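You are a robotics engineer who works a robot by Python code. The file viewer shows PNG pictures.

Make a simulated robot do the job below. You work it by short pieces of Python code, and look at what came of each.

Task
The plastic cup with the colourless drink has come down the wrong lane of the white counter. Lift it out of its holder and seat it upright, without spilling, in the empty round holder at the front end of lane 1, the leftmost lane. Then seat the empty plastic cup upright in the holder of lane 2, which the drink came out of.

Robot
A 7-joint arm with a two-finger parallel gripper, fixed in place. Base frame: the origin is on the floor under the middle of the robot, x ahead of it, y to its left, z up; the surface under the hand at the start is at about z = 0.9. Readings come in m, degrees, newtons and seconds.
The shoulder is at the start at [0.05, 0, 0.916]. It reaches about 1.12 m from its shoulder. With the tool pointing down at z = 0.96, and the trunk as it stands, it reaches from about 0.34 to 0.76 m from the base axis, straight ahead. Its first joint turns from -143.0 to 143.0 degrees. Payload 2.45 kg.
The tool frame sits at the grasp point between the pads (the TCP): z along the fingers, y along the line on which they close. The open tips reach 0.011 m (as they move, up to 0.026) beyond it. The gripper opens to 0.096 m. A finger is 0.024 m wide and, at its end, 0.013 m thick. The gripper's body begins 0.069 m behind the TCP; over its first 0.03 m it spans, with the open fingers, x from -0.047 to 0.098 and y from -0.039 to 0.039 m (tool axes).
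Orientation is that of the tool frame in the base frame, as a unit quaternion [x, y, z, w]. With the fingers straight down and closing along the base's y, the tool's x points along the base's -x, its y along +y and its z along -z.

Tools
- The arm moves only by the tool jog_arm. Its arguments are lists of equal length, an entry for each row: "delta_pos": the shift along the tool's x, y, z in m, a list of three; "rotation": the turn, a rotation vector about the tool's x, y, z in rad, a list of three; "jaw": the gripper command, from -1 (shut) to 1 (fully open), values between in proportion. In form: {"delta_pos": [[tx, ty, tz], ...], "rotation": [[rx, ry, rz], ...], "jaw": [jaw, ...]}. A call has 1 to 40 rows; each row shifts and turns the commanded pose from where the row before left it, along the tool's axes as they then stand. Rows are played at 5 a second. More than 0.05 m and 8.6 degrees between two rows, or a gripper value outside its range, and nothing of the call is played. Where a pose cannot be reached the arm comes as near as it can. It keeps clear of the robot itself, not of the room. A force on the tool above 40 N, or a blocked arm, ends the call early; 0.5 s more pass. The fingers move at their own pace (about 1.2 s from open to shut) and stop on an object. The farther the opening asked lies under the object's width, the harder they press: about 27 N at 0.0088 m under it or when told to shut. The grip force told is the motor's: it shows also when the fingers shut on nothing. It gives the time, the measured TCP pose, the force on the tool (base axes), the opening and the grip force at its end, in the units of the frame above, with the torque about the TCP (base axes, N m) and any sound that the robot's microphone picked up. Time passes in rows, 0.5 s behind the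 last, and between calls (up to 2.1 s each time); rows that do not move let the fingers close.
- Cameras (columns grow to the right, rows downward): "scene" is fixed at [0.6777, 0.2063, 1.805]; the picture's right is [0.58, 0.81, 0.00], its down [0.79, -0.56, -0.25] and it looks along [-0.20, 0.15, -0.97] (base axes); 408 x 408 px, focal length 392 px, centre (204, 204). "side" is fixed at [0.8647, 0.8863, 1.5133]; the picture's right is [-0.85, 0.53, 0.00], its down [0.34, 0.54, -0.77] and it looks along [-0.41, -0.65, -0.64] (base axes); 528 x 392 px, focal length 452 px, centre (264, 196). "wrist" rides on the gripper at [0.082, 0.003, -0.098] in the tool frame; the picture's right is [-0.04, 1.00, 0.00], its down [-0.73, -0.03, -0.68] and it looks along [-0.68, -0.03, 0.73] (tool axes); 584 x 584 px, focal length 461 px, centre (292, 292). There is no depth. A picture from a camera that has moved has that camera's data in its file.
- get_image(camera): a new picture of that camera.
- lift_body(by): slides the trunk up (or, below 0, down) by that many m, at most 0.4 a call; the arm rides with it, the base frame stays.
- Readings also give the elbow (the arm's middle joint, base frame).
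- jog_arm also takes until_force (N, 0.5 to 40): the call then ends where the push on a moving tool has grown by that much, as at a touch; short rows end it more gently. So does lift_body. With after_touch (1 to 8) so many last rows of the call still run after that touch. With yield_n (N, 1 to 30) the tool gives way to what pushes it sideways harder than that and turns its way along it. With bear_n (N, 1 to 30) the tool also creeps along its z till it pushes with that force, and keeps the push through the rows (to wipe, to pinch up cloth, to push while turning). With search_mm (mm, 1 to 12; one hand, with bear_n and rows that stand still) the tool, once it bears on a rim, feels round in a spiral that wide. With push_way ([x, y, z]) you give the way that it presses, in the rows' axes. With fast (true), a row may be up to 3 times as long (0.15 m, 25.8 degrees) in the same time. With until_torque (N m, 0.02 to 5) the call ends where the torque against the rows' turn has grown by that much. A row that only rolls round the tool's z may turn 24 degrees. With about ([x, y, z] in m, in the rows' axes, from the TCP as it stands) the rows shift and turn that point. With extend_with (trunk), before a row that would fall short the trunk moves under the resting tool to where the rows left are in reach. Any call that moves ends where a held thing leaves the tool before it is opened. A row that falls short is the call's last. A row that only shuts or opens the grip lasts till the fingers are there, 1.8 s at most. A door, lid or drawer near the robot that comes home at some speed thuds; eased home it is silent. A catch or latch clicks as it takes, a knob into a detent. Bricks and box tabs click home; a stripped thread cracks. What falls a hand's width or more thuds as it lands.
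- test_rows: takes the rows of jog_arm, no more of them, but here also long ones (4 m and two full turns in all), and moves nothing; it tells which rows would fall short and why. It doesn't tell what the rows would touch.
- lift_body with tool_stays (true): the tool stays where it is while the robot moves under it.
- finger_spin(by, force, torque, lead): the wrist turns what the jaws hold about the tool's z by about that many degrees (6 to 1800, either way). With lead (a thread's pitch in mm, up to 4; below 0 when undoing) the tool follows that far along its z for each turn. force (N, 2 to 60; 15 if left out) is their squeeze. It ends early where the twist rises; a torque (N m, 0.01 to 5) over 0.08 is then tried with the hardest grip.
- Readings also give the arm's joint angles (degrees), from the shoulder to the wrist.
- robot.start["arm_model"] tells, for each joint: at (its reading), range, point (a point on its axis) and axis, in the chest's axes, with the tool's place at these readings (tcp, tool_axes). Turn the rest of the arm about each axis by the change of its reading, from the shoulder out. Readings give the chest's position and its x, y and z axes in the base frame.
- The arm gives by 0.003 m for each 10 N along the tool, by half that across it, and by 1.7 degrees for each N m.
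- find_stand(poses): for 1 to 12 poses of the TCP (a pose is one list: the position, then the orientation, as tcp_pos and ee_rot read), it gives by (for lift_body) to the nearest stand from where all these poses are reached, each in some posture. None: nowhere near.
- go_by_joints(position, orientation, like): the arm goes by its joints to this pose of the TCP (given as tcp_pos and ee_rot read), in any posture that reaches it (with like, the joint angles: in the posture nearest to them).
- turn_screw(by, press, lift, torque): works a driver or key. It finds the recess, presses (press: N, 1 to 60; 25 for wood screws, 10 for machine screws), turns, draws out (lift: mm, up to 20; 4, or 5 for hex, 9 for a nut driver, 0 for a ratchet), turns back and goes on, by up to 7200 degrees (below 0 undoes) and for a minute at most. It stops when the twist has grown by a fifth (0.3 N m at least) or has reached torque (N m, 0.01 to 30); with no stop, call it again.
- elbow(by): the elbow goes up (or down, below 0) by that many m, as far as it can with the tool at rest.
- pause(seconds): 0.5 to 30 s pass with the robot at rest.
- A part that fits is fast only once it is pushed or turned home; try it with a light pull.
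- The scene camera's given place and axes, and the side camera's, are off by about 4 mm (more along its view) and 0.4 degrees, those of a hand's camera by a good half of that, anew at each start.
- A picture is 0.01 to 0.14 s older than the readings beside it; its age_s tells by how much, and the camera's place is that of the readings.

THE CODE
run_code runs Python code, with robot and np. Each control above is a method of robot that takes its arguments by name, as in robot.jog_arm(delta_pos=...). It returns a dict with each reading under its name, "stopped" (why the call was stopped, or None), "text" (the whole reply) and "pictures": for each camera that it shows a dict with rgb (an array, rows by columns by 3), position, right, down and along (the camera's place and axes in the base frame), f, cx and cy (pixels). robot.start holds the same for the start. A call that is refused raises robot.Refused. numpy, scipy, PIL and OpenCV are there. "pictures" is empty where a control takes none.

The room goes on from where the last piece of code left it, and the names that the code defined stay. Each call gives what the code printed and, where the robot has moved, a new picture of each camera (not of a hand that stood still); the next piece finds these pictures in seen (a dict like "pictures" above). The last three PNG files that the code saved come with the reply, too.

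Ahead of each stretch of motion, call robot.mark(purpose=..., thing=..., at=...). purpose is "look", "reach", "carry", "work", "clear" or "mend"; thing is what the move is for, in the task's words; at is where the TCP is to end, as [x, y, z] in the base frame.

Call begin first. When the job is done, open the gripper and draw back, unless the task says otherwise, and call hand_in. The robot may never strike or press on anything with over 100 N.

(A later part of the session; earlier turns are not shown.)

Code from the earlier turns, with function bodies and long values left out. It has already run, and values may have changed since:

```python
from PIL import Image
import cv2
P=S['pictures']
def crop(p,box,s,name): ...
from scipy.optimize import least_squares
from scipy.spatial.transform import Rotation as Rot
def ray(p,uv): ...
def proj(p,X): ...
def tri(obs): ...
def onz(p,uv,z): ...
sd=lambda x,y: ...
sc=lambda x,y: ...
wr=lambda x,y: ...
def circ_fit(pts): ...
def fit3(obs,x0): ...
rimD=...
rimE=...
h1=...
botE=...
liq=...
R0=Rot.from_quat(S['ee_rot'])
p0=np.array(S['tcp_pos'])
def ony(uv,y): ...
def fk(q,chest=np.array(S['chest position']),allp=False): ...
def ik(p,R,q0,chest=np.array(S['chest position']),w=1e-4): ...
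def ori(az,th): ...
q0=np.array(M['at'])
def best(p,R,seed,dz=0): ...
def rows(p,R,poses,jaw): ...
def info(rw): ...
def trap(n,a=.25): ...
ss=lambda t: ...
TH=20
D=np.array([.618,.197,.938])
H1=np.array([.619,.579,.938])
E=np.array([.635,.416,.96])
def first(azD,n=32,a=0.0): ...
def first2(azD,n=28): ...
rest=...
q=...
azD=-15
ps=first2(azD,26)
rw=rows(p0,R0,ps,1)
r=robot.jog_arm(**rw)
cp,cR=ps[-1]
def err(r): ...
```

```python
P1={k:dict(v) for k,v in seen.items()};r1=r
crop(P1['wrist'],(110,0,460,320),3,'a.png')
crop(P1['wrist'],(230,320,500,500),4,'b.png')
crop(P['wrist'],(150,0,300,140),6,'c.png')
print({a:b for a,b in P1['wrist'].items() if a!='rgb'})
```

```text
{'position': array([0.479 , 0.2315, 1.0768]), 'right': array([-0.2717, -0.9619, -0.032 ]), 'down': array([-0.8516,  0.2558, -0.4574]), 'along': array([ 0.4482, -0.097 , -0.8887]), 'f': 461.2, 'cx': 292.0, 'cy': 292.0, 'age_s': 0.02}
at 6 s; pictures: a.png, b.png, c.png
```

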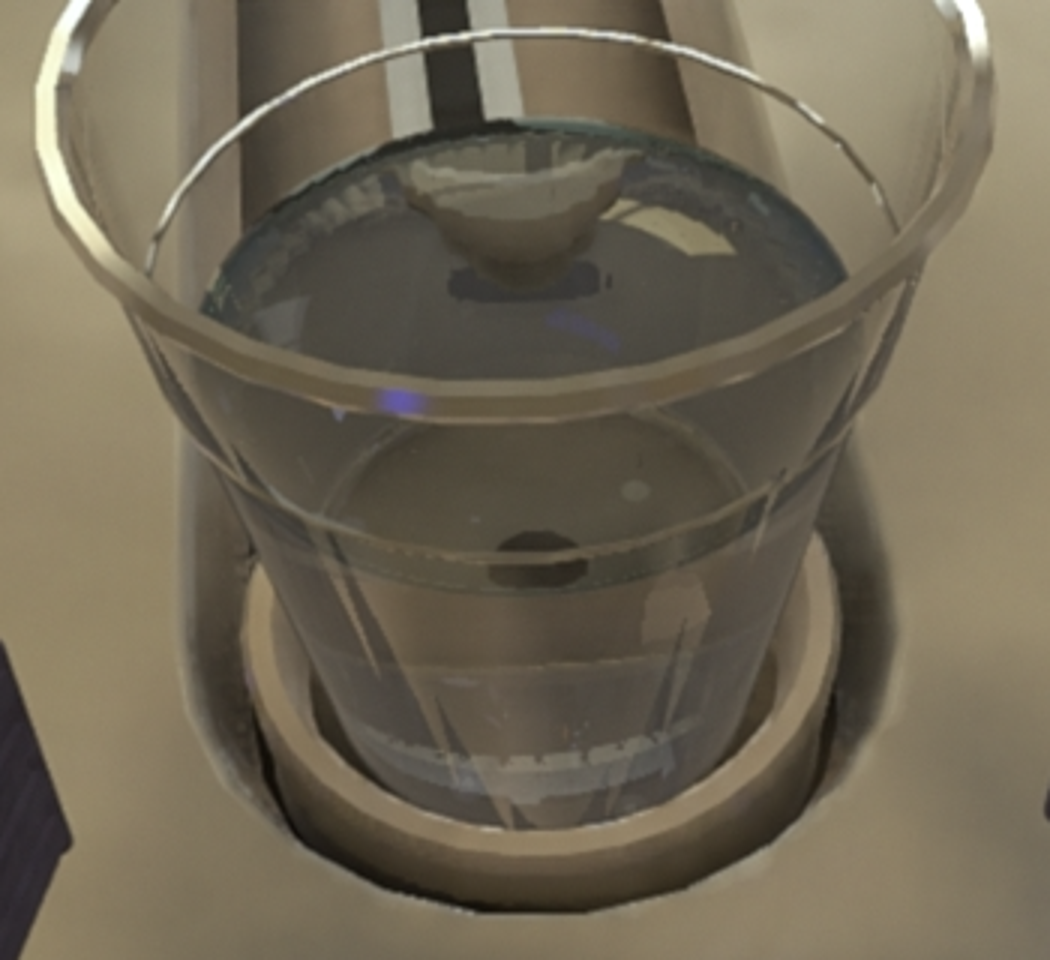

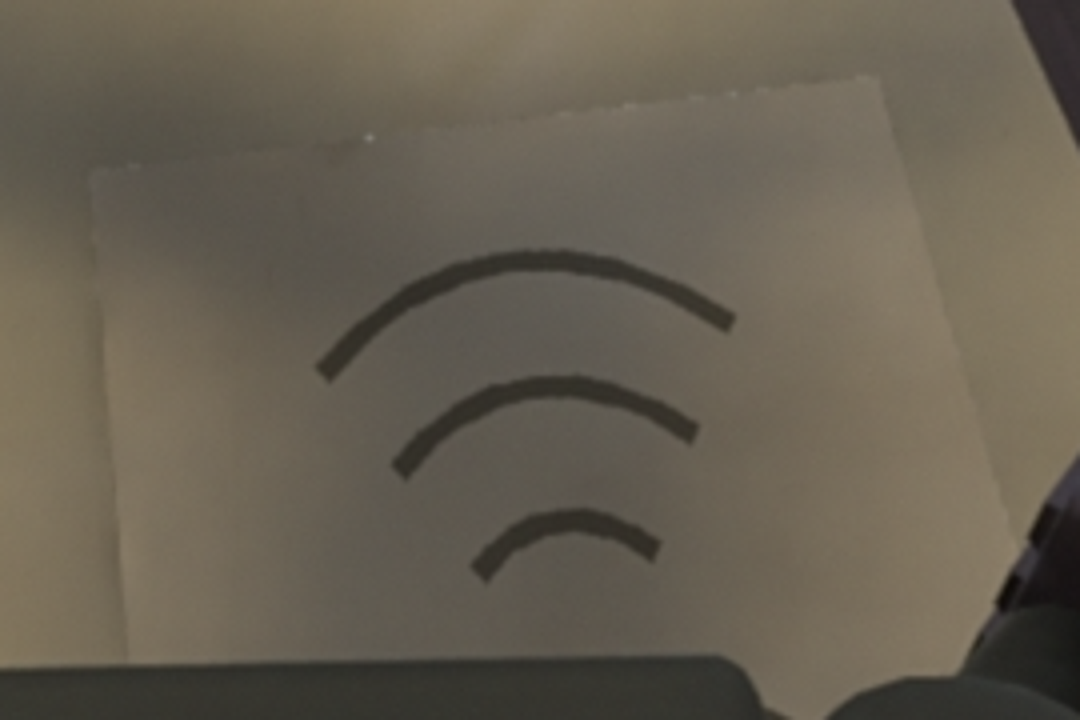

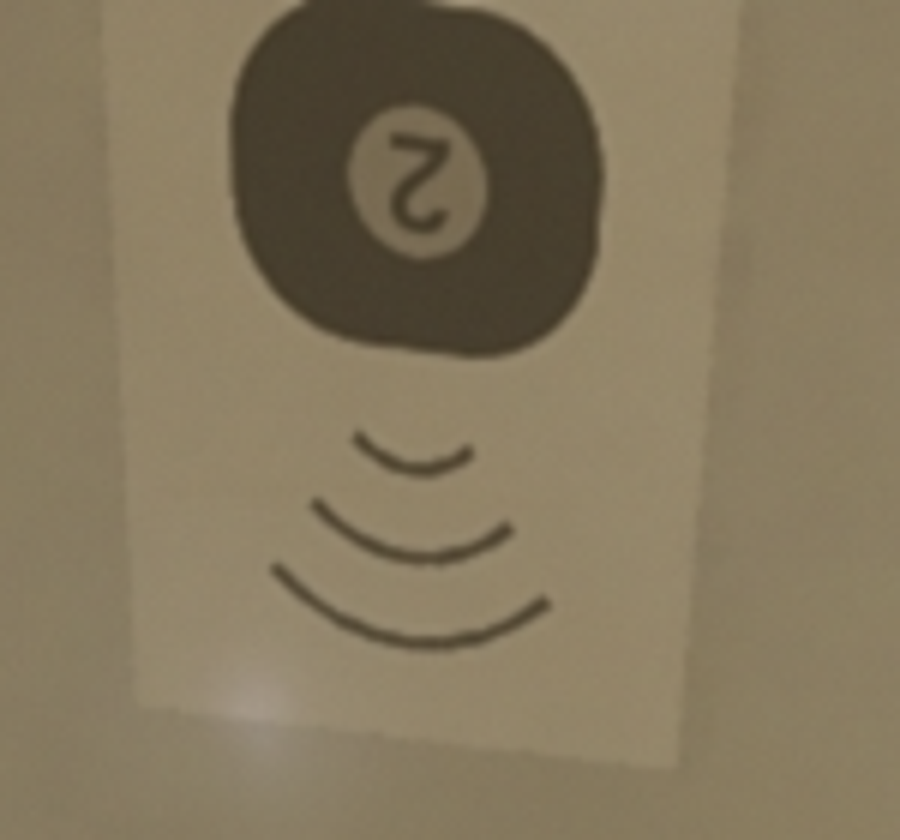

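```python
a1=lambda x,y:(110+x/3,y/3); b1=lambda x,y:(230+x/4,320+y/4); c0=lambda x,y:(150+x/6,y/6)
cams={'sc':(P['scene'],0),'sd':(P['side'],1),'w0':(P['wrist'],2),'w1':(P1['wrist'],2)}
def corr(p,e):
    Rc=np.c_[p['right'],p['down'],p['along']];Rn=Rc@Rot.from_rotvec(e[3:]).as_matrix()
    q=dict(p);q.update(position=np.array(p['position'])+Rc@e[:3],right=Rn[:,0],down=Rn[:,1],along=Rn[:,2]);return q
pts={'h1':{'sd':sd(615.5,819),'sc':sc(873,222)},
 'h2':{'w0':wr(493,438),'sc':sc(229.5,685),'w1':a1(537,560)},
 'l2':{'w0':c0(418,181),'sc':sc(59,402),'sd':sd(453,162)},
 'cL':{'w0':c0(677,769),'sc':sc(201,505),'sd':sd(355,237),'w1':b1(88,170)},
 'cR':{'w0':c0(137,704),'sc':sc(53,579),'sd':sd(308,153),'w1':b1(878,75)},
 'a3L':{'w0':c0(549,601),'w1':b1(322,375),'sc':sc(143,483)},'a3R':{'w0':c0(274,567),'w1':b1(733,324),'sc':sc(66,517)},
 'a2L':{'w0':c0(512,526),'w1':b1(398,472)},'a2R':{'w0':c0(313,501),'w1':b1(696,435)},
 'a1L':{'w0':c0(473,451),'w1':b1(478,576)},'a1R':{'w0':c0(355,435),'w1':b1(658,553)},
 'l1c':{'sd':sd(733,635),'sc':sc(720,117)},'l1d':{'sd':sd(809,794),'sc':sc(861,67)}}
circs={'rimD':({'sd':rimD[0][1],'w0':rimD[1][1],'sc':rimD[2][1],'w1':[a1(*a) for a in[(75,15),(47,110),(65,205),(125,287),(235,357),(350,393),(480,402),(620,392),(745,357),(860,298),(940,215),(978,130),(968,20)]]},[.618,.197,.98,.048]),
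 'rimE':({'sd':rimE[0][1],'sc':rimE[1][1],'w0':[(400+x/5,150+y/5) for x,y in[(118,660),(145,560),(220,485),(310,438),(150,750),(230,803),(350,825)]]},[.635,.416,1.0,.048]),
 'botE':({'sd':botE[0][1],'sc':botE[1][1],'w0':[(400+x/5,150+y/5) for x,y in[(75,310),(110,230),(180,170),(270,141),(350,157),(220,438)]]},[.635,.416,.9,.034]),
 'h1o':({'sd':h1[0][1],'sc':h1[1][1],'w0':[(400+x/5,150+y/5) for x,y in[(858,260),(880,180),(880,345)]]},[.619,.579,.9,.046]),
 'h2o':({'w0':[wr(*a) for a in[(212,380),(250,280),(350,200),(470,172),(600,197),(720,285),(778,420),(760,520)]],'w1':[a1(*a) for a in[(243,630),(257,715),(330,805),(450,850),(530,857),(680,828),(790,750),(838,640),(830,570)]],
     'sd':[(145+x/11,145+y/11) for x,y in[(230,670),(290,775),(450,815),(640,760),(735,640)]]},[.619,.197,.9,.046])}
def BA():
    x0=[np.zeros(18)]+[tri([(cams[c][0],uv) for c,uv in o.items()])[0] for o in pts.values()]+[np.array(v[1]) for v in circs.values()]
    x0=np.concatenate(x0)
    sig=np.r_[[.003,.003,.005],[np.radians(.3)]*3];sig=np.r_[sig,sig,sig*.6]
    def f(x):
        C={k:corr(p,x[6*i:6*i+6]) for k,(p,i) in cams.items()};res=[x[:18]/sig];j=18
        for o in pts.values():
            for c,uv in o.items():res.append((proj(C[c],x[j:j+3])[0]-uv)/(.4 if c[0]=='s' else .8))
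            j+=3
        for o,_ in circs.values():
            cx,cy,cz,rr=x[j:j+4];j+=4
            for c,uvs in o.items():
                X=np.array([onz(C[c],uv,cz) for uv in uvs]);an=np.arctan2(X[:,1]-cy,X[:,0]-cx)
                g=lambda an:proj(C[c],np.c_[cx+rr*np.cos(an),cy+rr*np.sin(an),an*0+cz])
                u=g(an);t=g(an+1e-3)-u;t/=np.linalg.norm(t,axis=1)[:,None];d=np.array(uvs)-u
                res.append((d[:,0]*t[:,1]-d[:,1]*t[:,0])/(.6 if c[0]=='s' else 1.1))
        return np.concatenate(res)
    s=least_squares(f,x0,x_scale=.001);x=s.x;sdv=np.sqrt(np.diag(np.linalg.inv(s.jac.T@s.jac)))
    print('rms',np.std(s.fun),x[:18].reshape(3,6));j=18;out={}
    for k in pts:out[k]=x[j:j+3];print(k,x[j:j+3],sdv[j:j+3]);j+=3
    for k in circs:out[k]=x[j:j+4];print(k,x[j:j+4],sdv[j:j+4]);j+=4
    return x[:18].reshape(3,6),out
CE,G=BA()
W=corr(P['wrist'],CE[2])
def tray(uv):
    o,d=ray(W,uv);return R0.inv().apply(o-p0),R0.inv().apply(d)
for L,Rr in(((108,213),(478,200)),((134,279),(459,270)),((82,399),(515,388))):
    for uv,y in((L,-.05),(Rr,.05)):
        o,d=tray(uv);print(o+d*(y-o[1])/d[1])
```

```text
rms 0.6101494746032273 [[-0.0009 -0.0017  0.0055  0.0054 -0.0017  0.0031]
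 [ 0.0022  0.      0.0018  0.0023  0.0002  0.0013]
 [ 0.0002  0.0012  0.0016 -0.0027  0.0021  0.001 ]]
h1 [0.6134 0.5789 0.8859] [0.0018 0.0013 0.0028]
h2 [0.6125 0.1999 0.9102] [0.0017 0.0005 0.0023]
l2 [0.4614 0.209  0.904 ] [0.0014 0.0007 0.0026]
cL [0.5389 0.2357 0.9042] [0.0014 0.0004 0.0023]
cR [0.5263 0.1597 0.905 ] [0.0014 0.0007 0.0024]
a3L [0.5144 0.2196 0.9025] [0.0014 0.0005 0.0031]
a3R [0.5077 0.1824 0.9049] [0.0014 0.0007 0.0029]
a2L [0.5039 0.2158 0.9041] [0.0015 0.0006 0.0042]
a2R [0.4995 0.1892 0.9042] [0.0014 0.0009 0.0038]
a1L [0.4935 0.212  0.9055] [0.0014 0.0006 0.0036]
a1R [0.491  0.1964 0.9051] [0.0014 0.0008 0.0035]
l1c [0.5311 0.5449 0.9057] [0.0017 0.0012 0.0027]
l1d [0.5509 0.6178 0.9022] [0.0018 0.0014 0.0028]
rimD [0.6135 0.1996 0.9869 0.0475] [0.0014 0.0004 0.0019 0.0002]
rimE [0.6293 0.4161 1.0051 0.0479] [0.0014 0.0007 0.002  0.0003]
botE [0.63   0.4155 0.9039 0.0348] [0.0015 0.0007 0.0022 0.0003]
h1o [0.6142 0.5788 0.902  0.0462] [0.0017 0.0011 0.0025 0.0003]
h2o [0.6139 0.2    0.9005 0.0469] [0.0015 0.0004 0.0022 0.0003]
[ 0.0133 -0.05    0.0096]
[0.013  0.05   0.0099]
[-0.0116 -0.05    0.0107]
[-0.0116  0.05    0.01  ]
[-0.0087 -0.05   -0.0351]
[-0.0085  0.05   -0.0353]
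at 6 s; pictures: none, as the robot has not moved
```

```python
pts.pop('h2')
circs['ledge']=({'w1':[a1(*a) for a in[(152,245),(200,165),(300,87),(420,44),(530,33),(660,48),(790,100),(875,190),(230,465),(330,528),(480,560),(620,552),(740,505),(830,435)]],
  'w0':[wr(*a) for a in[(300,835),(400,872),(490,882),(600,865),(680,815)]]},[.614,.2,.965,.043])
circs['liq']=({'w1':[a1(*a) for a in[(200,305),(260,218),(380,145),(530,118),(680,143),(790,205),(845,270),(480,595),(620,590)]],'w0':liq[1][1],'sd':liq[0][1]},[.614,.2,.95,.042])
CE,G=BA()
def overlay(p,e,cs,box,s,name):
    C=corr(p,e);im=np.array(Image.fromarray(p['rgb']).crop(box).resize(((box[2]-box[0])*s,(box[3]-box[1])*s),Image.BICUBIC))
    an=np.linspace(0,2*np.pi,90)
    for k,(cx,cy,cz,rr) in enumerate(cs):
        u=(proj(C,np.c_[cx+rr*np.cos(an),cy+rr*np.sin(an),an*0+cz])-box[:2])*s
        for a in u:
            if np.abs(a).max()<5000:cv2.circle(im,(int(a[0]),int(a[1])),1,[(255,0,0),(0,255,0),(0,255,255),(255,255,0),(255,0,255)][k%5],-1)
    Image.fromarray(im).save(name)
c=G['rimD']
overlay(P1['wrist'],CE[2],[c,(c[0],c[1],.952,.042),(c[0],c[1],.92,.0385),(c[0],c[1],c[2]-.102,.0345),G['h2o']],(110,0,460,320),3,'a.png')
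```

```text
rms 0.5831880848528035 [[-0.001  -0.0019  0.0057  0.0049 -0.0016  0.0024]
 [ 0.0028 -0.0002  0.0019  0.0017 -0.0005  0.0019]
 [-0.      0.0012  0.002  -0.0022  0.0029  0.0007]]
h1 [0.6135 0.5789 0.8855] [0.0018 0.0012 0.0027]
l2 [0.4616 0.209  0.9034] [0.0014 0.0007 0.0025]
cL [0.5392 0.2358 0.9039] [0.0014 0.0004 0.0023]
cR [0.5265 0.1597 0.9046] [0.0014 0.0007 0.0024]
a3L [0.5147 0.2196 0.9018] [0.0014 0.0005 0.003 ]
a3R [0.508  0.1823 0.9042] [0.0014 0.0007 0.0029]
a2L [0.5043 0.2157 0.9029] [0.0015 0.0006 0.0043]
a2R [0.4998 0.1891 0.9032] [0.0014 0.0009 0.0038]
a1L [0.4938 0.2119 0.9045] [0.0014 0.0006 0.0036]
a1R [0.4913 0.1963 0.9041] [0.0014 0.0008 0.0035]
l1c [0.5312 0.5449 0.9052] [0.0017 0.0012 0.0027]
l1d [0.551  0.6178 0.9017] [0.0018 0.0014 0.0028]
rimD [0.6137 0.1997 0.9866 0.0474] [0.0014 0.0004 0.0019 0.0002]
rimE [0.6293 0.4161 1.0048 0.0479] [0.0014 0.0007 0.0019 0.0003]
botE [0.6301 0.4156 0.9035 0.0348] [0.0015 0.0007 0.0022 0.0003]
h1o [0.6142 0.5789 0.9016 0.0462] [0.0017 0.0011 0.0024 0.0003]
h2o [0.6141 0.2    0.9002 0.0469] [0.0015 0.0004 0.0022 0.0003]
ledge [0.615  0.1996 0.9615 0.0447] [0.0018 0.0005 0.0021 0.0004]
liq [0.6156 0.1995 0.9507 0.0421] [0.0015 0.0004 0.002  0.0003]
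at 6 s; pictures: a.png
```

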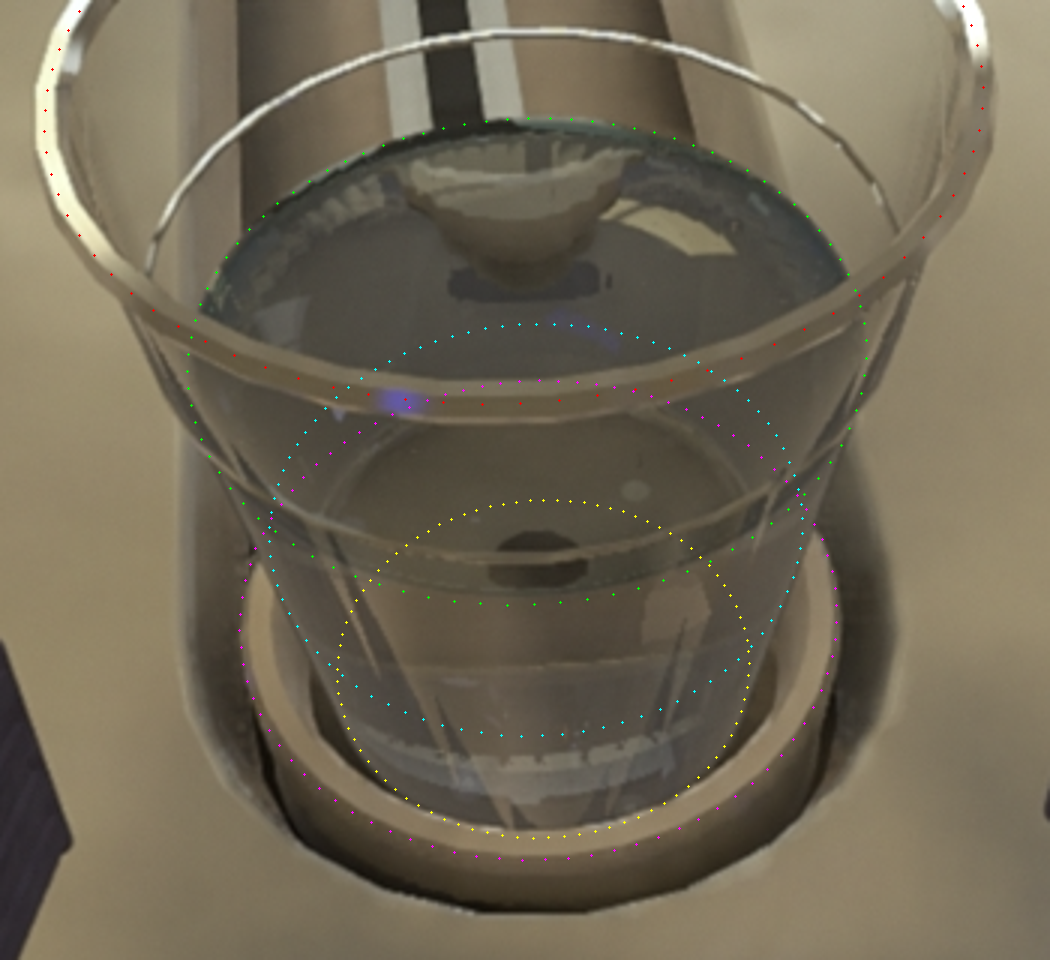

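```python
def go(poses,jaw,**kw):
    global cp,cR
    rw=rows(cp,cR,poses,jaw);print(info(rw))
    r=robot.jog_arm(**rw,**kw);print(r['text'])
    cp,cR=np.array(poses[-1][0]),poses[-1][1];err(r)
    if r['stopped']:cp,cR=np.array(r['tcp_pos']),Rot.from_quat(r['ee_rot'])
    return r
J=lambda g:2*g/.096-1
D=np.array([.6140,.1996,.9415]);Rg=ori(azD,TH)
ps=[(cp+(D-cp)*s,Rg) for s in trap(9,.35)]
r=go(ps,1)
if not r['stopped'] and np.linalg.norm(np.array(r['tcp_pos'])-D)<.003 and np.linalg.norm(r['contact_force'])<3:
    r=go([(D,Rg)]*2,J(.080))
```

```text
(9, np.float64(0.0128), np.float64(0.0))
t: 7.8
tcp_pos: [0.6147, 0.1985, 0.9435]
ee_rot: [0.812, -0.106, 0.569, 0.076]
contact_force: [-0.4, 0.4, -0.1]
wrist_torque: [0.01, -0.01, 0.03]
finger_gap: 0.096
gripper_force: 0.0
joint angles: [-31.4, 13.2, -29.1, 31.2, -89.4, 9.6, 1.1]
elbow: [0.2258, 0.3068, 1.1926]
joints allow a turn about the tool's z of: [170.0, -170.0]
trunk travel left (down, up): [-0.576, 0.064]
chest position: [0.0008, 0.0003, 1.0031]
chest axes: [[1.0, 0.0, 0.0], [0.0, 1.0, -0.0002], [0.0, 0.0002, 1.0]]
err [ 0.0007 -0.0011  0.002 ] [-0.1707 -0.0184  0.0129]
(2, np.float64(0.0), np.float64(0.0))
t: 8.7
tcp_pos: [0.6141, 0.1982, 0.9429]
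ee_rot: [0.812, -0.106, 0.569, 0.076]
contact_force: [0.6, -0.4, 1.2]
mean force: [-0.04, 0.32, 0.4]
wrist_torque: [-0.01, -0.02, -0.01]
finger_gap: 0.0823
gripper_force: 5.8
joint angles: [-31.2, 13.2, -29.3, 31.1, -89.4, 9.6, 1.2]
elbow: [0.2258, 0.3068, 1.1926]
joints allow a turn about the tool's z of: [170.0, -170.0]
trunk travel left (down, up): [-0.576, 0.064]
chest position: [0.0008, 0.0003, 1.0031]
chest axes: [[1.0, 0.0, 0.0], [0.0, 1.0, -0.0002], [0.0, 0.0002, 1.0]]
err [ 0.0001 -0.0014  0.0014] [-0.1707 -0.0184  0.0129]
at 9 s; pictures: scene, wrist, side
```

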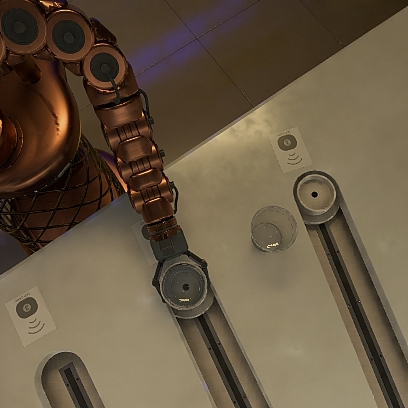

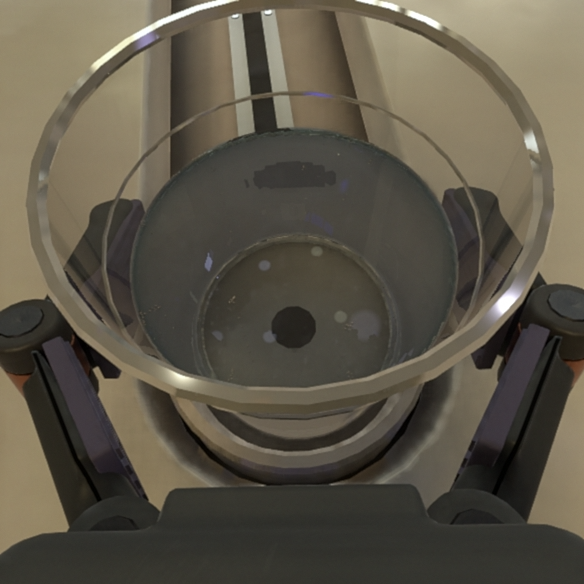

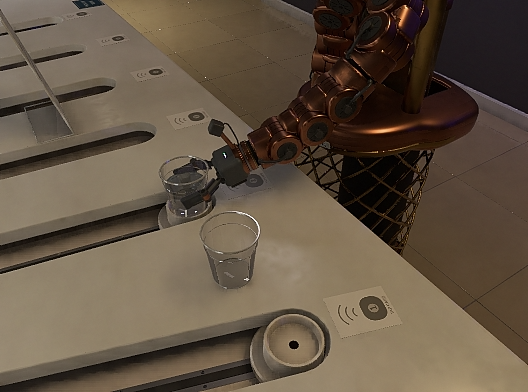

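```python
P2={k:dict(v) for k,v in seen.items()};r2=r
overlay(P2['wrist'],CE[2],[G['rimD'],G['liq'],G['ledge'],G['h2o']],(0,0,584,500),2,'a.png')
from scipy.interpolate import BSpline
def spl(ctrl,n,a=.3,k=3):
    ctrl=np.array(ctrl,float);m=len(ctrl);k=min(k,m-1)
    b=BSpline(np.r_[[0]*k,np.linspace(0,1,m-k+1),[1]*k],ctrl,k);u=np.linspace(0,1,2000);X=b(u)
    L=np.r_[0,np.cumsum(np.linalg.norm(np.diff(X[:,:3],axis=0),axis=1))]
    return b(np.interp(trap(n,a)*L[-1],L,u))
azH=25
H1=np.array([.6141,.5786,D[2]])
ctrl=[[*D,azD],[*(D+[0,0,.05]),azD],[*(D+[0,0,.10]),azD],[D[0]-.005,.27,D[2]+.165,-8],[D[0]-.01,.42,D[2]+.165,9],[H1[0],H1[1]-.02,D[2]+.165,azH-2],[*(H1+[0,0,.11]),azH],[*(H1+[0,0,.04]),azH]]
X=spl(ctrl,30,.28)
Ec=np.array([.6298,.4158])
for x in X:print(x.round(3),'dist',np.linalg.norm(x[:2]-Ec).round(3),'bottom over rim',(x[2]-.057-1.006).round(3))
carry=[(x[:3],ori(x[3],TH)) for x in X]
print(info(rows(cp,cR,carry,1)))
print(robot.test_rows(**rows(cp,cR,carry+[(H1-[0,0,.005],ori(azH,TH))],J(.077)))['text'])
```

```text
[  0.614   0.2     0.942 -15.   ] dist 0.217 bottom over rim -0.121
[  0.614   0.2     0.946 -15.   ] dist 0.217 bottom over rim -0.117
[  0.614   0.2     0.954 -14.999] dist 0.217 bottom over rim -0.109
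[  0.614   0.2     0.966 -14.993] dist 0.217 bottom over rim -0.097
[  0.614   0.2     0.982 -14.962] dist 0.216 bottom over rim -0.081
[  0.614   0.201   1.003 -14.834] dist 0.215 bottom over rim -0.06
[  0.614   0.206   1.025 -14.401] dist 0.211 bottom over rim -0.038
[  0.613   0.216   1.048 -13.359] dist 0.2 bottom over rim -0.015
[  0.612   0.233   1.068 -11.701] dist 0.184 bottom over rim 0.005
[ 0.611  0.253  1.083 -9.564] dist 0.164 bottom over rim 0.02
[ 0.609  0.276  1.093 -7.08 ] dist 0.141 bottom over rim 0.03
[ 0.608  0.301  1.1   -4.373] dist 0.117 bottom over rim 0.037
[ 0.607  0.326  1.104 -1.566] dist 0.092 bottom over rim 0.041
[0.607 0.352 1.105 1.269] dist 0.068 bottom over rim 0.042
[0.606 0.378 1.106 4.098] dist 0.045 bottom over rim 0.043
[0.606 0.403 1.106 6.9  ] dist 0.027 bottom over rim 0.043
[0.607 0.429 1.106 9.657] dist 0.027 bottom over rim 0.043
[ 0.608  0.455  1.106 12.362] dist 0.045 bottom over rim 0.043
[ 0.609  0.48   1.105 15.02 ] dist 0.068 bottom over rim 0.042
[ 0.61   0.506  1.103 17.629] dist 0.092 bottom over rim 0.04
[ 0.612  0.53   1.097 20.153] dist 0.116 bottom over rim 0.034
[ 0.613  0.553  1.085 22.412] dist 0.138 bottom over rim 0.022
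[ 0.614  0.568  1.065 23.889] dist 0.153 bottom over rim 0.002
[ 0.614  0.574  1.042 24.562] dist 0.159 bottom over rim -0.021
[ 0.614  0.577  1.022 24.841] dist 0.162 bottom over rim -0.041
[ 0.614  0.578  1.006 24.951] dist 0.163 bottom over rim -0.057
[ 0.614  0.578  0.994 24.989] dist 0.163 bottom over rim -0.069
[ 0.614  0.579  0.986 24.999] dist 0.164 bottom over rim -0.077
[ 0.614  0.579  0.982 25.   ] dist 0.164 bottom over rim -0.081
[ 0.614  0.579  0.982 25.   ] dist 0.164 bottom over rim -0.082
(30, np.float64(0.0256), np.float64(2.84))
every row is in reach
at 9 s; pictures: scene, wrist, side, a.png
```

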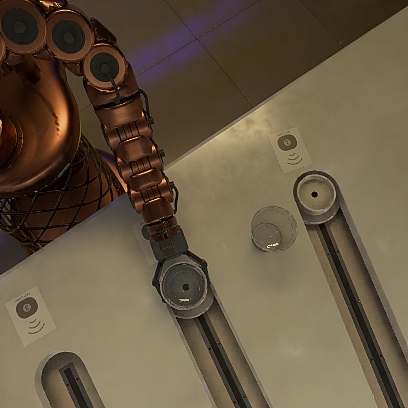

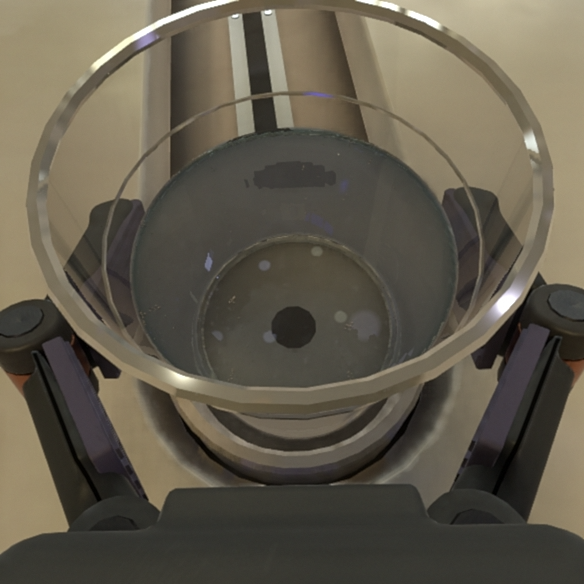

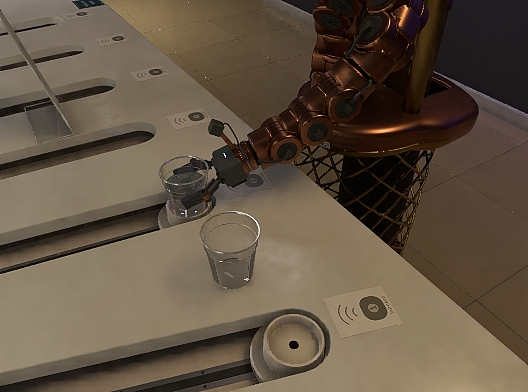

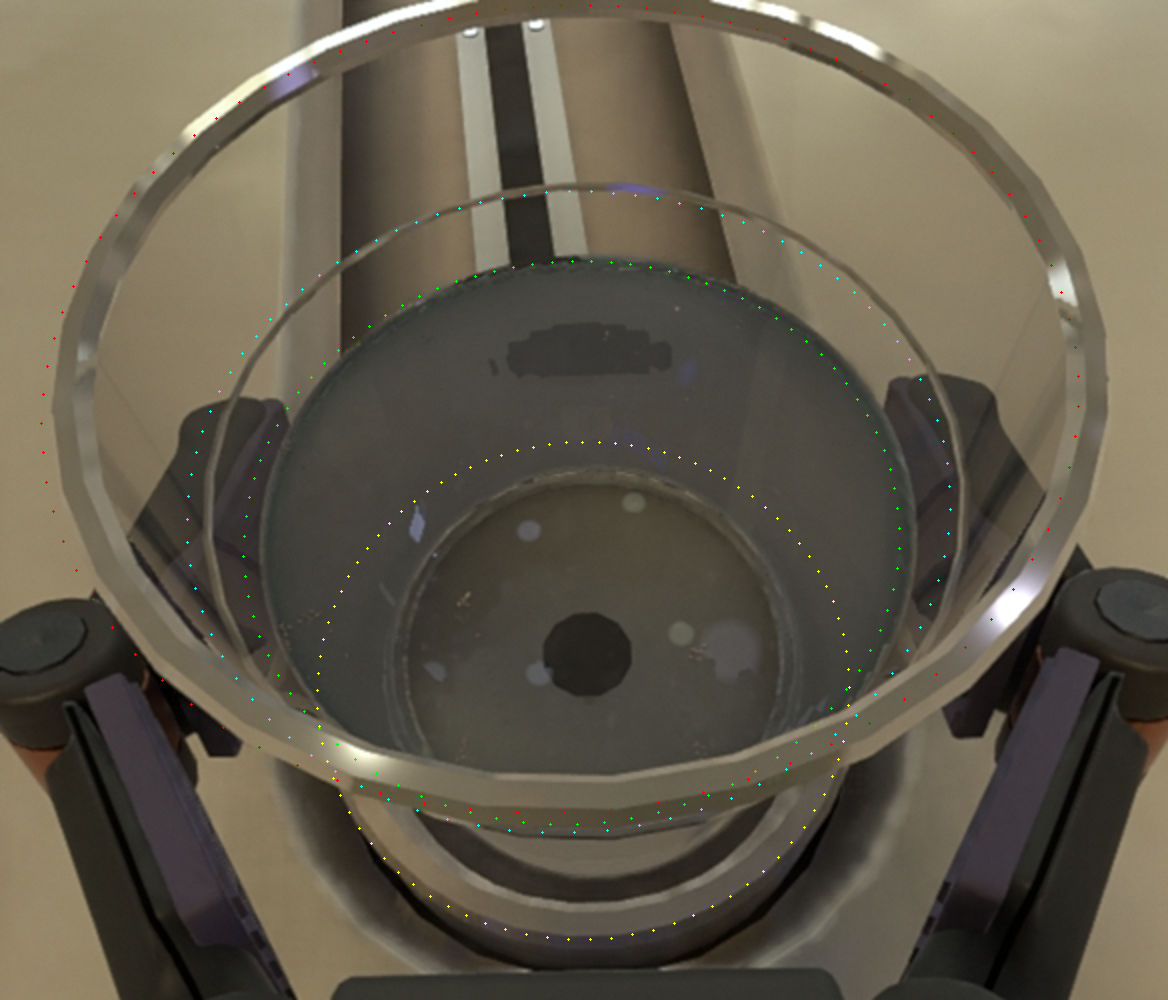

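```python
robot.mark(purpose="carry",thing="plastic cup with the colourless drink",at=H1.tolist())
r=go([(D,Rg)]+carry,J(.0768))
```

```text
(31, np.float64(0.0256), np.float64(2.84))
t: 15.6
tcp_pos: [0.6132, 0.577, 0.9812]
ee_rot: [0.8, 0.177, 0.561, -0.121]
contact_force: [-0.6, -0.4, -3.3]
wrist_torque: [0.04, -0.03, -0.04]
finger_gap: 0.0806
gripper_force: 11.4
joint angles: [-26.9, 17.1, -26.4, 17.8, -89.1, 8.6, -41.4]
elbow: [0.2632, 0.3505, 1.2025]
joints allow a turn about the tool's z of: [230.0, -140.0]
trunk travel left (down, up): [-0.576, 0.064]
chest position: [0.0003, 0.0003, 1.0]
chest axes: [[1.0, 0.0, -0.0001], [0.0, 1.0, -0.0004], [0.0001, 0.0004, 1.0]]
err [-0.0009 -0.0016 -0.0003] [-0.2521 -0.136  -0.2488]
at 16 s; pictures: scene, wrist, side
```

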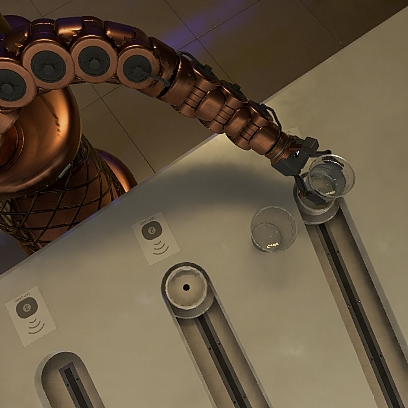

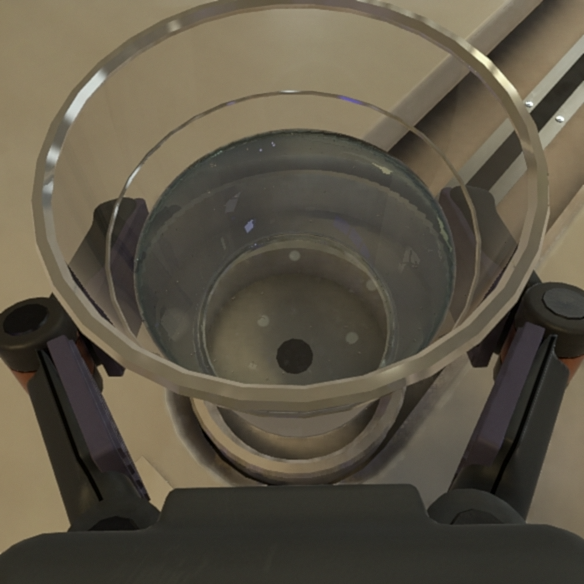

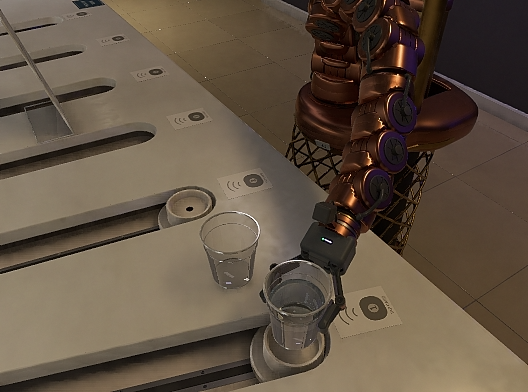

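```python
P3={k:dict(v) for k,v in seen.items()};r3=r
t=np.array(r['tcp_pos']);dz=t[2]-r2['tcp_pos'][2]
overlay(P3['wrist'],CE[2],[(t[0],t[1],.9866+dz,.0474),(t[0],t[1],.9507+dz,.0421),(t[0],t[1],.9615+dz,.0447),(.6142,.5789,.9002,.0469),(t[0],t[1],.885+dz,.0345)],(0,0,584,500),2,'a.png')
overlay(P3['side'],CE[1],[(t[0],t[1],.9866+dz,.0474),(.6142,.5789,.9002,.0469),(t[0],t[1],.885+dz,.0345)],(235,240,365,392),6,'b.png')
crop(P3['wrist'],(150,330,450,500),4,'c.png')
```

```text
at 16 s; pictures: a.png, b.png, c.png
```

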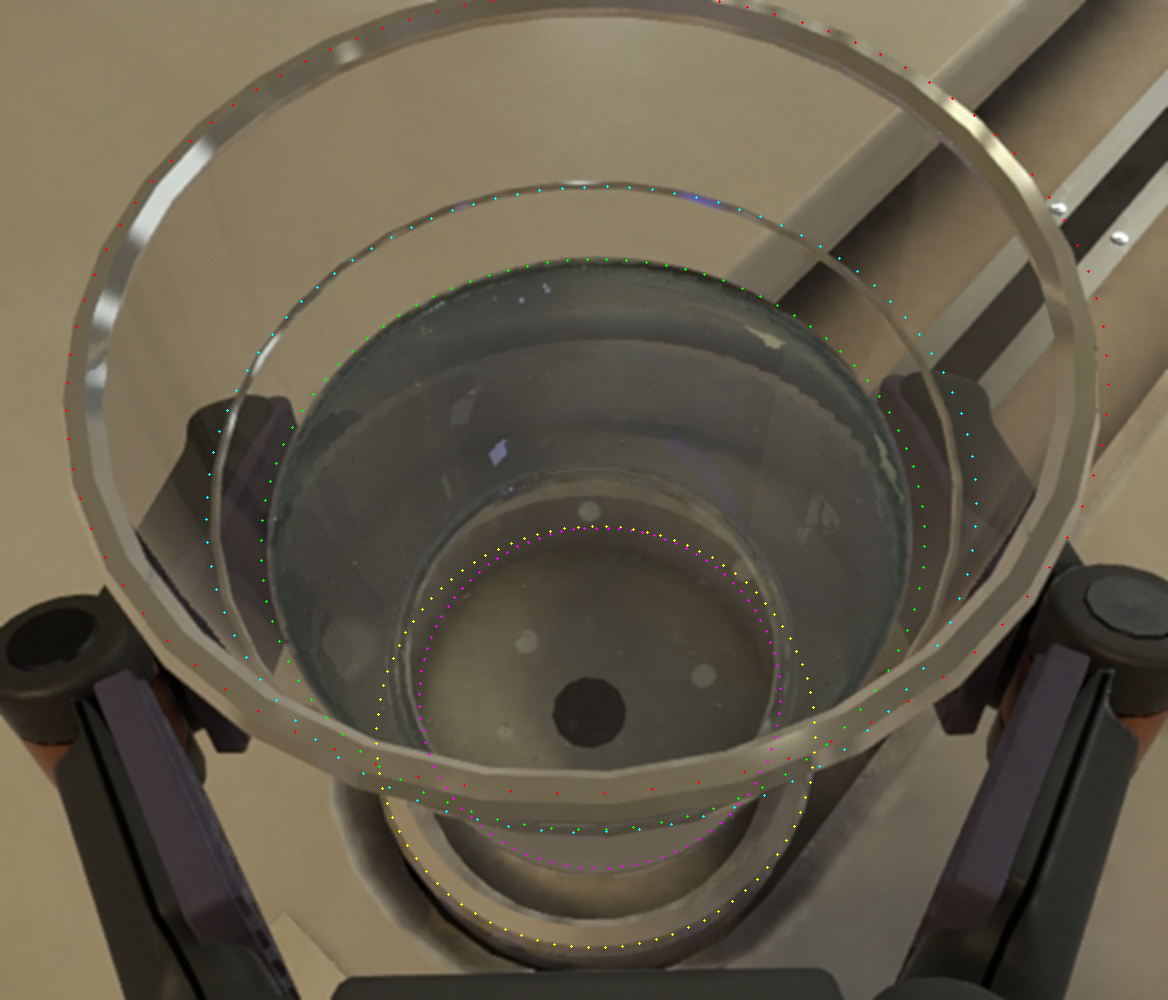

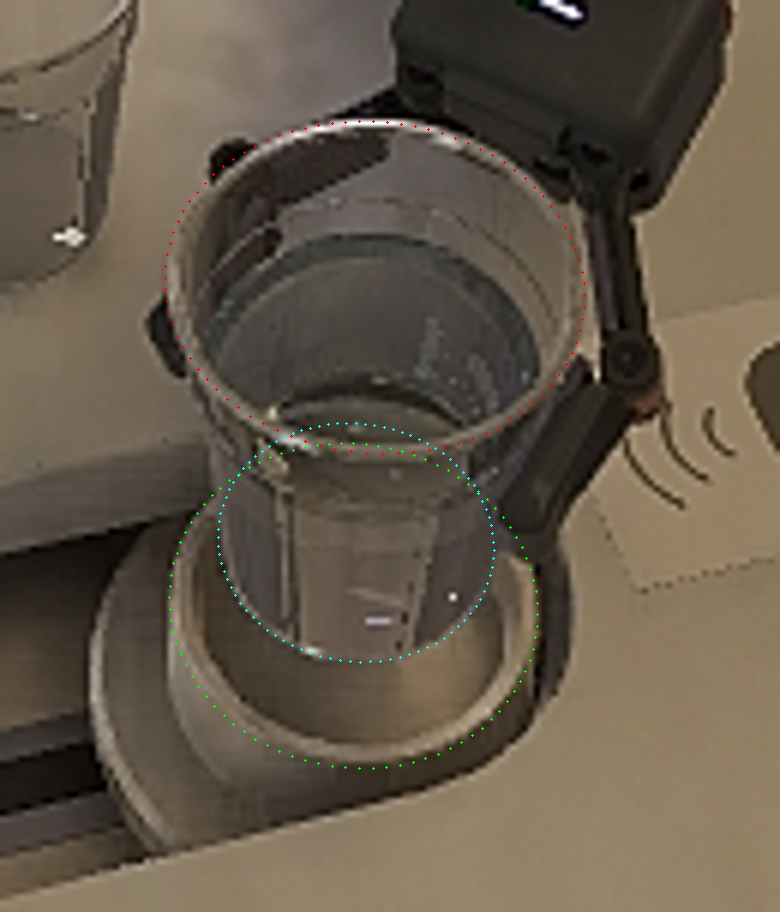

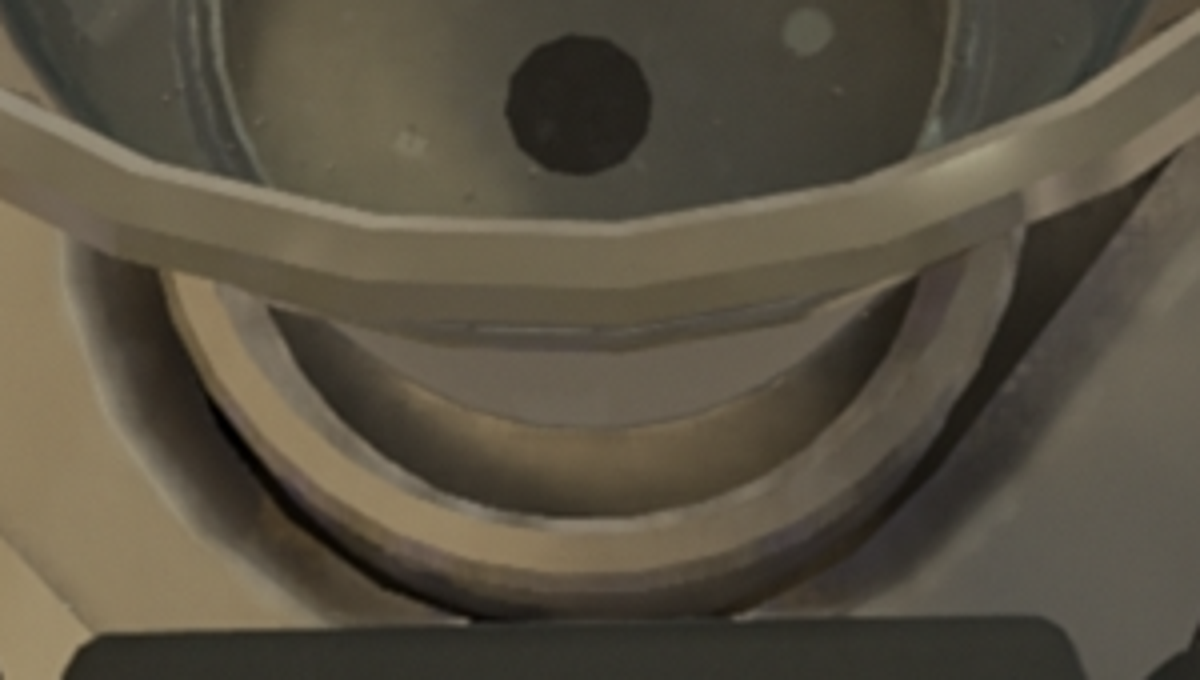

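```python
RH=ori(azH,TH);s0=cp.copy();tg=np.array([.6148,.5797])
zs=[.9775,.9725,.9675,.9625,.9575,.9530,.9495,.947,.9452,.9438,.9426,.9414,.9402]
ps=[(np.r_[s0[:2]+(tg-s0[:2])*min(1,(i+1)/4),z],RH) for i,z in enumerate(zs)]
r=go(ps,J(.0768),until_force=3.0)
```

```text
(13, np.float64(0.005), np.float64(0.0))
t: 18.7
tcp_pos: [0.614, 0.5804, 0.9429]
ee_rot: [0.8, 0.177, 0.561, -0.121]
contact_force: [0.6, 0.5, -2.7]
wrist_torque: [-0.03, -0.01, -0.01]
finger_gap: 0.0806
gripper_force: 12.4
joint angles: [-25.7, 18.8, -27.2, 17.4, -93.2, 9.8, -37.5]
elbow: [0.2702, 0.3546, 1.1776]
joints allow a turn about the tool's z of: [220.0, -140.0]
trunk travel left (down, up): [-0.576, 0.064]
chest position: [0.0003, 0.0003, 1.0002]
chest axes: [[1.0, 0.0, -0.0001], [0.0, 1.0, -0.0004], [0.0001, 0.0004, 1.0]]
stopped in row 13: the force on the tool changed by as much as was asked; the commanded pose now lies on the row's line, as far along as the tool got
err [-0.0008  0.0007  0.0027] [-0.2521 -0.136  -0.2488]
at 19 s; pictures: scene, wrist, side
```

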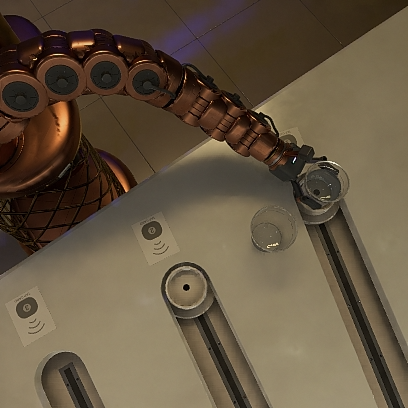

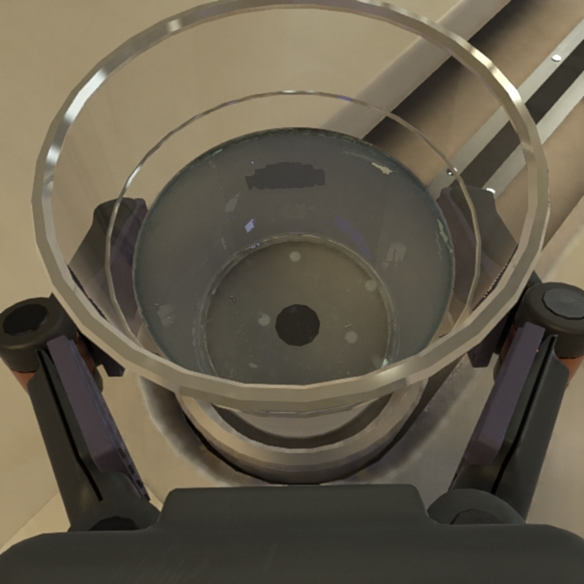

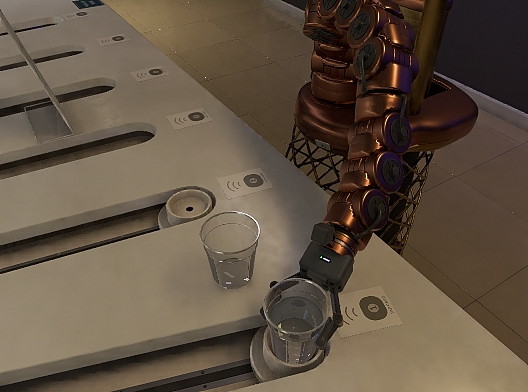

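```python
azE=3
E=np.array([.6298,.4158,.9605]);RE=ori(azE,TH)
hand=[]
for sg in(-1,1):
    for x in(-.012,.012):
        for z,ys in((.011,(.048,.061)),(0,(.048,.064)),(-.015,(.048,.069)),(-.035,(.048,.076)),(-.055,(.04,.06))):
            for y in ys:hand.append((x,sg*y,z))
for x in(-.047,-.02,0,.02,.04,.098):
    for y in(-.039,0,.039):hand.append((x,y,-.069))
hand=np.array(hand)
def clear(p,R,c,zb):
    X=R.apply(hand)+p;h=X[:,2]-zb;d=np.linalg.norm(X[:,:2]-c,axis=1)
    hh=np.linspace(0,.103,60);rr=np.interp(hh,[0,.075,.077,.099,.1,.103],[.0345,.043,.0447,.047,.049,.049])
    return np.sqrt(np.maximum(d[:,None]-rr,0)**2+(h[:,None]-hh)**2).min().round(4)
Hc=np.array([.614,.5806])
preE=E-RE.apply([0,0,.08])
ctrl=[[*cp,azH],[*(cp-RH.apply([0,0,.04])),azH],[*(cp-RH.apply([0,0,.075])),azH],[.513,.525,.987,azH-4],[.515,.465,.993,11],[*(E-RE.apply([0,0,.115])),azE],[*preE,azE]]
X=spl(ctrl,17,.3)
toE=[(x[:3],ori(x[3],TH)) for x in X]
for x,(p,R) in zip(X,toE):print(x.round(3),clear(p,R,Hc,.885),clear(p,R,Ec,.903))
print(info(rows(cp,cR,toE,1)))
print(robot.test_rows(**rows(cp,cR,toE+[(E,RE),(E+[0,0,.04],RE),(D+[0,0,.06],Rg),(D,Rg),(D-Rg.apply([0,0,.085]),Rg),(D-Rg.apply([0,0,.1])+[0,0,.08],Rg)],1))['text'])
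```

```text
[ 0.613  0.58   0.943 25.   ] 0.005 0.0414
[ 0.608  0.578  0.945 25.   ] 0.0053 0.0393
[ 0.598  0.573  0.949 24.996] 0.0053 0.0365
[ 0.583  0.566  0.955 24.967] 0.0067 0.0354
[ 0.567  0.558  0.962 24.811] 0.0152 0.0384
[ 0.55   0.549  0.969 24.252] 0.0258 0.0439
[ 0.534  0.538  0.977 22.979] 0.0368 0.0473
[ 0.522  0.524  0.984 20.728] 0.0472 0.045
[ 0.516  0.505  0.988 17.638] 0.0537 0.0409
[ 0.515  0.485  0.991 14.364] 0.0575 0.0382
[ 0.516  0.465  0.993 11.166] 0.0618 0.0392
[0.518 0.444 0.996 8.081] 0.0689 0.0429
[0.525 0.426 0.996 5.252] 0.0755 0.0447
[0.537 0.415 0.994 3.543] 0.0757 0.0407
[0.548 0.412 0.99  3.065] 0.0719 0.0342
[0.554 0.412 0.988 3.002] 0.0693 0.0305
[0.555 0.412 0.988 3.   ] 0.0687 0.0298
(17, np.float64(0.0204), np.float64(3.27))
every row is in reach
at 19 s; pictures: scene, wrist, side
```

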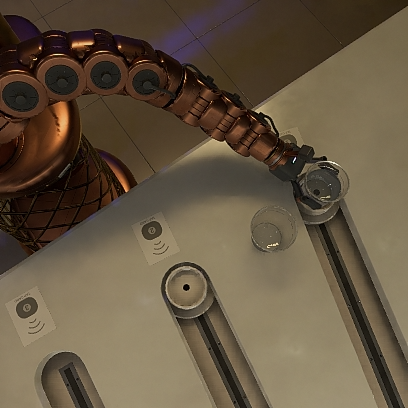

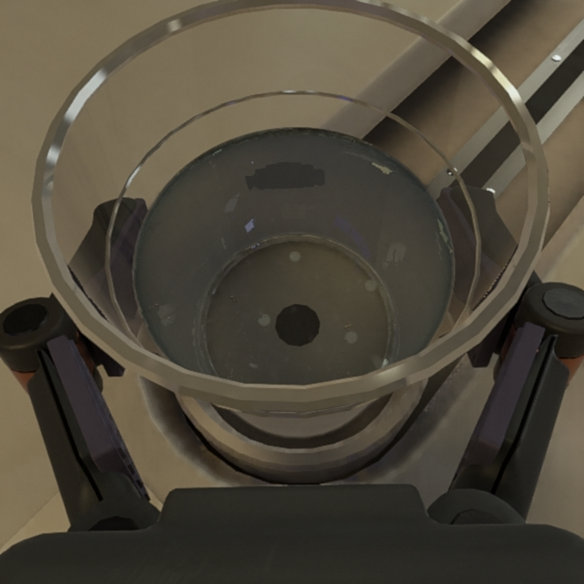

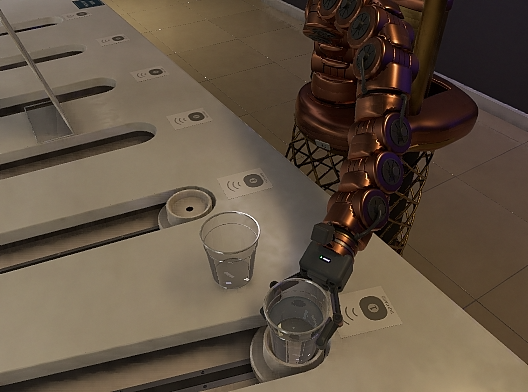

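```python
cp=np.array([.6146,.5799,.9429]);cR=RH
back=cp-RH.apply([0,0,.085])
robot.mark(purpose="clear",thing="plastic cup with the colourless drink",at=back.tolist())
s0=cp.copy()
r=go([(s0,RH)]+[(s0+(back-s0)*s,RH) for s in trap(7,.4)],1)
P4=r['pictures'];r4=r
if not r['stopped']:
    ctrl=[[*cp,azH],[.517,.525,.985,azH-4],[.515,.465,.993,11],[*(E-RE.apply([0,0,.115])),azE],[*preE,azE]]
    X=spl(ctrl,11,.35);toE=[(x[:3],ori(x[3],TH)) for x in X]
    m=min(min(clear(p,R,Hc,.885),clear(p,R,Ec,.903)) for p,R in toE);print(m)
    if m>.02:
        robot.mark(purpose="reach",thing="empty plastic cup",at=E.tolist())
        r=go(toE,1)
```

```text
(8, np.float64(0.0187), np.float64(0.0))
t: 21.3
tcp_pos: [0.5398, 0.5455, 0.9725]
ee_rot: [0.8, 0.177, 0.56, -0.123]
contact_force: [-0.5, -0.2, 0.3]
wrist_torque: [0.01, -0.04, 0.01]
finger_gap: 0.0956
gripper_force: 0.0
joint angles: [-35.3, 14.2, -31.2, 23.2, -99.7, 8.1, -12.0]
elbow: [0.1763, 0.3553, 1.2088]
joints allow a turn about the tool's z of: [190.0, -160.0]
trunk travel left (down, up): [-0.576, 0.064]
chest position: [-0.0001, 0.0011, 1.0105]
chest axes: [[1.0, 0.0, 0.0], [0.0, 1.0, -0.0001], [0.0, 0.0001, 1.0]]
err [-0.0024 -0.0006  0.0005] [-0.0892 -0.0038 -0.1063]
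0.0298
(11, np.float64(0.022), np.float64(3.54))
t: 24.0
tcp_pos: [0.557, 0.4117, 0.9874]
ee_rot: [0.82, 0.021, 0.572, -0.015]
contact_force: [0.1, 0.1, 0.3]
wrist_torque: [-0.01, 0.04, 0.02]
finger_gap: 0.0956
gripper_force: 0.1
joint angles: [-47.7, 13.1, -19.9, 27.8, -88.1, 12.5, -21.6]
elbow: [0.1767, 0.3457, 1.2535]
joints allow a turn about the tool's z of: [210.0, -150.0]
trunk travel left (down, up): [-0.586, 0.054]
chest position: [-0.001, -0.0001, 1.0104]
chest axes: [[1.0, 0.0001, 0.0], [-0.0001, 1.0, -0.0003], [0.0, 0.0003, 1.0]]
err [ 0.0023 -0.0002 -0.0005] [ 0.0224  0.2043 -0.0429]
at 24 s; pictures: scene, wrist, side
```

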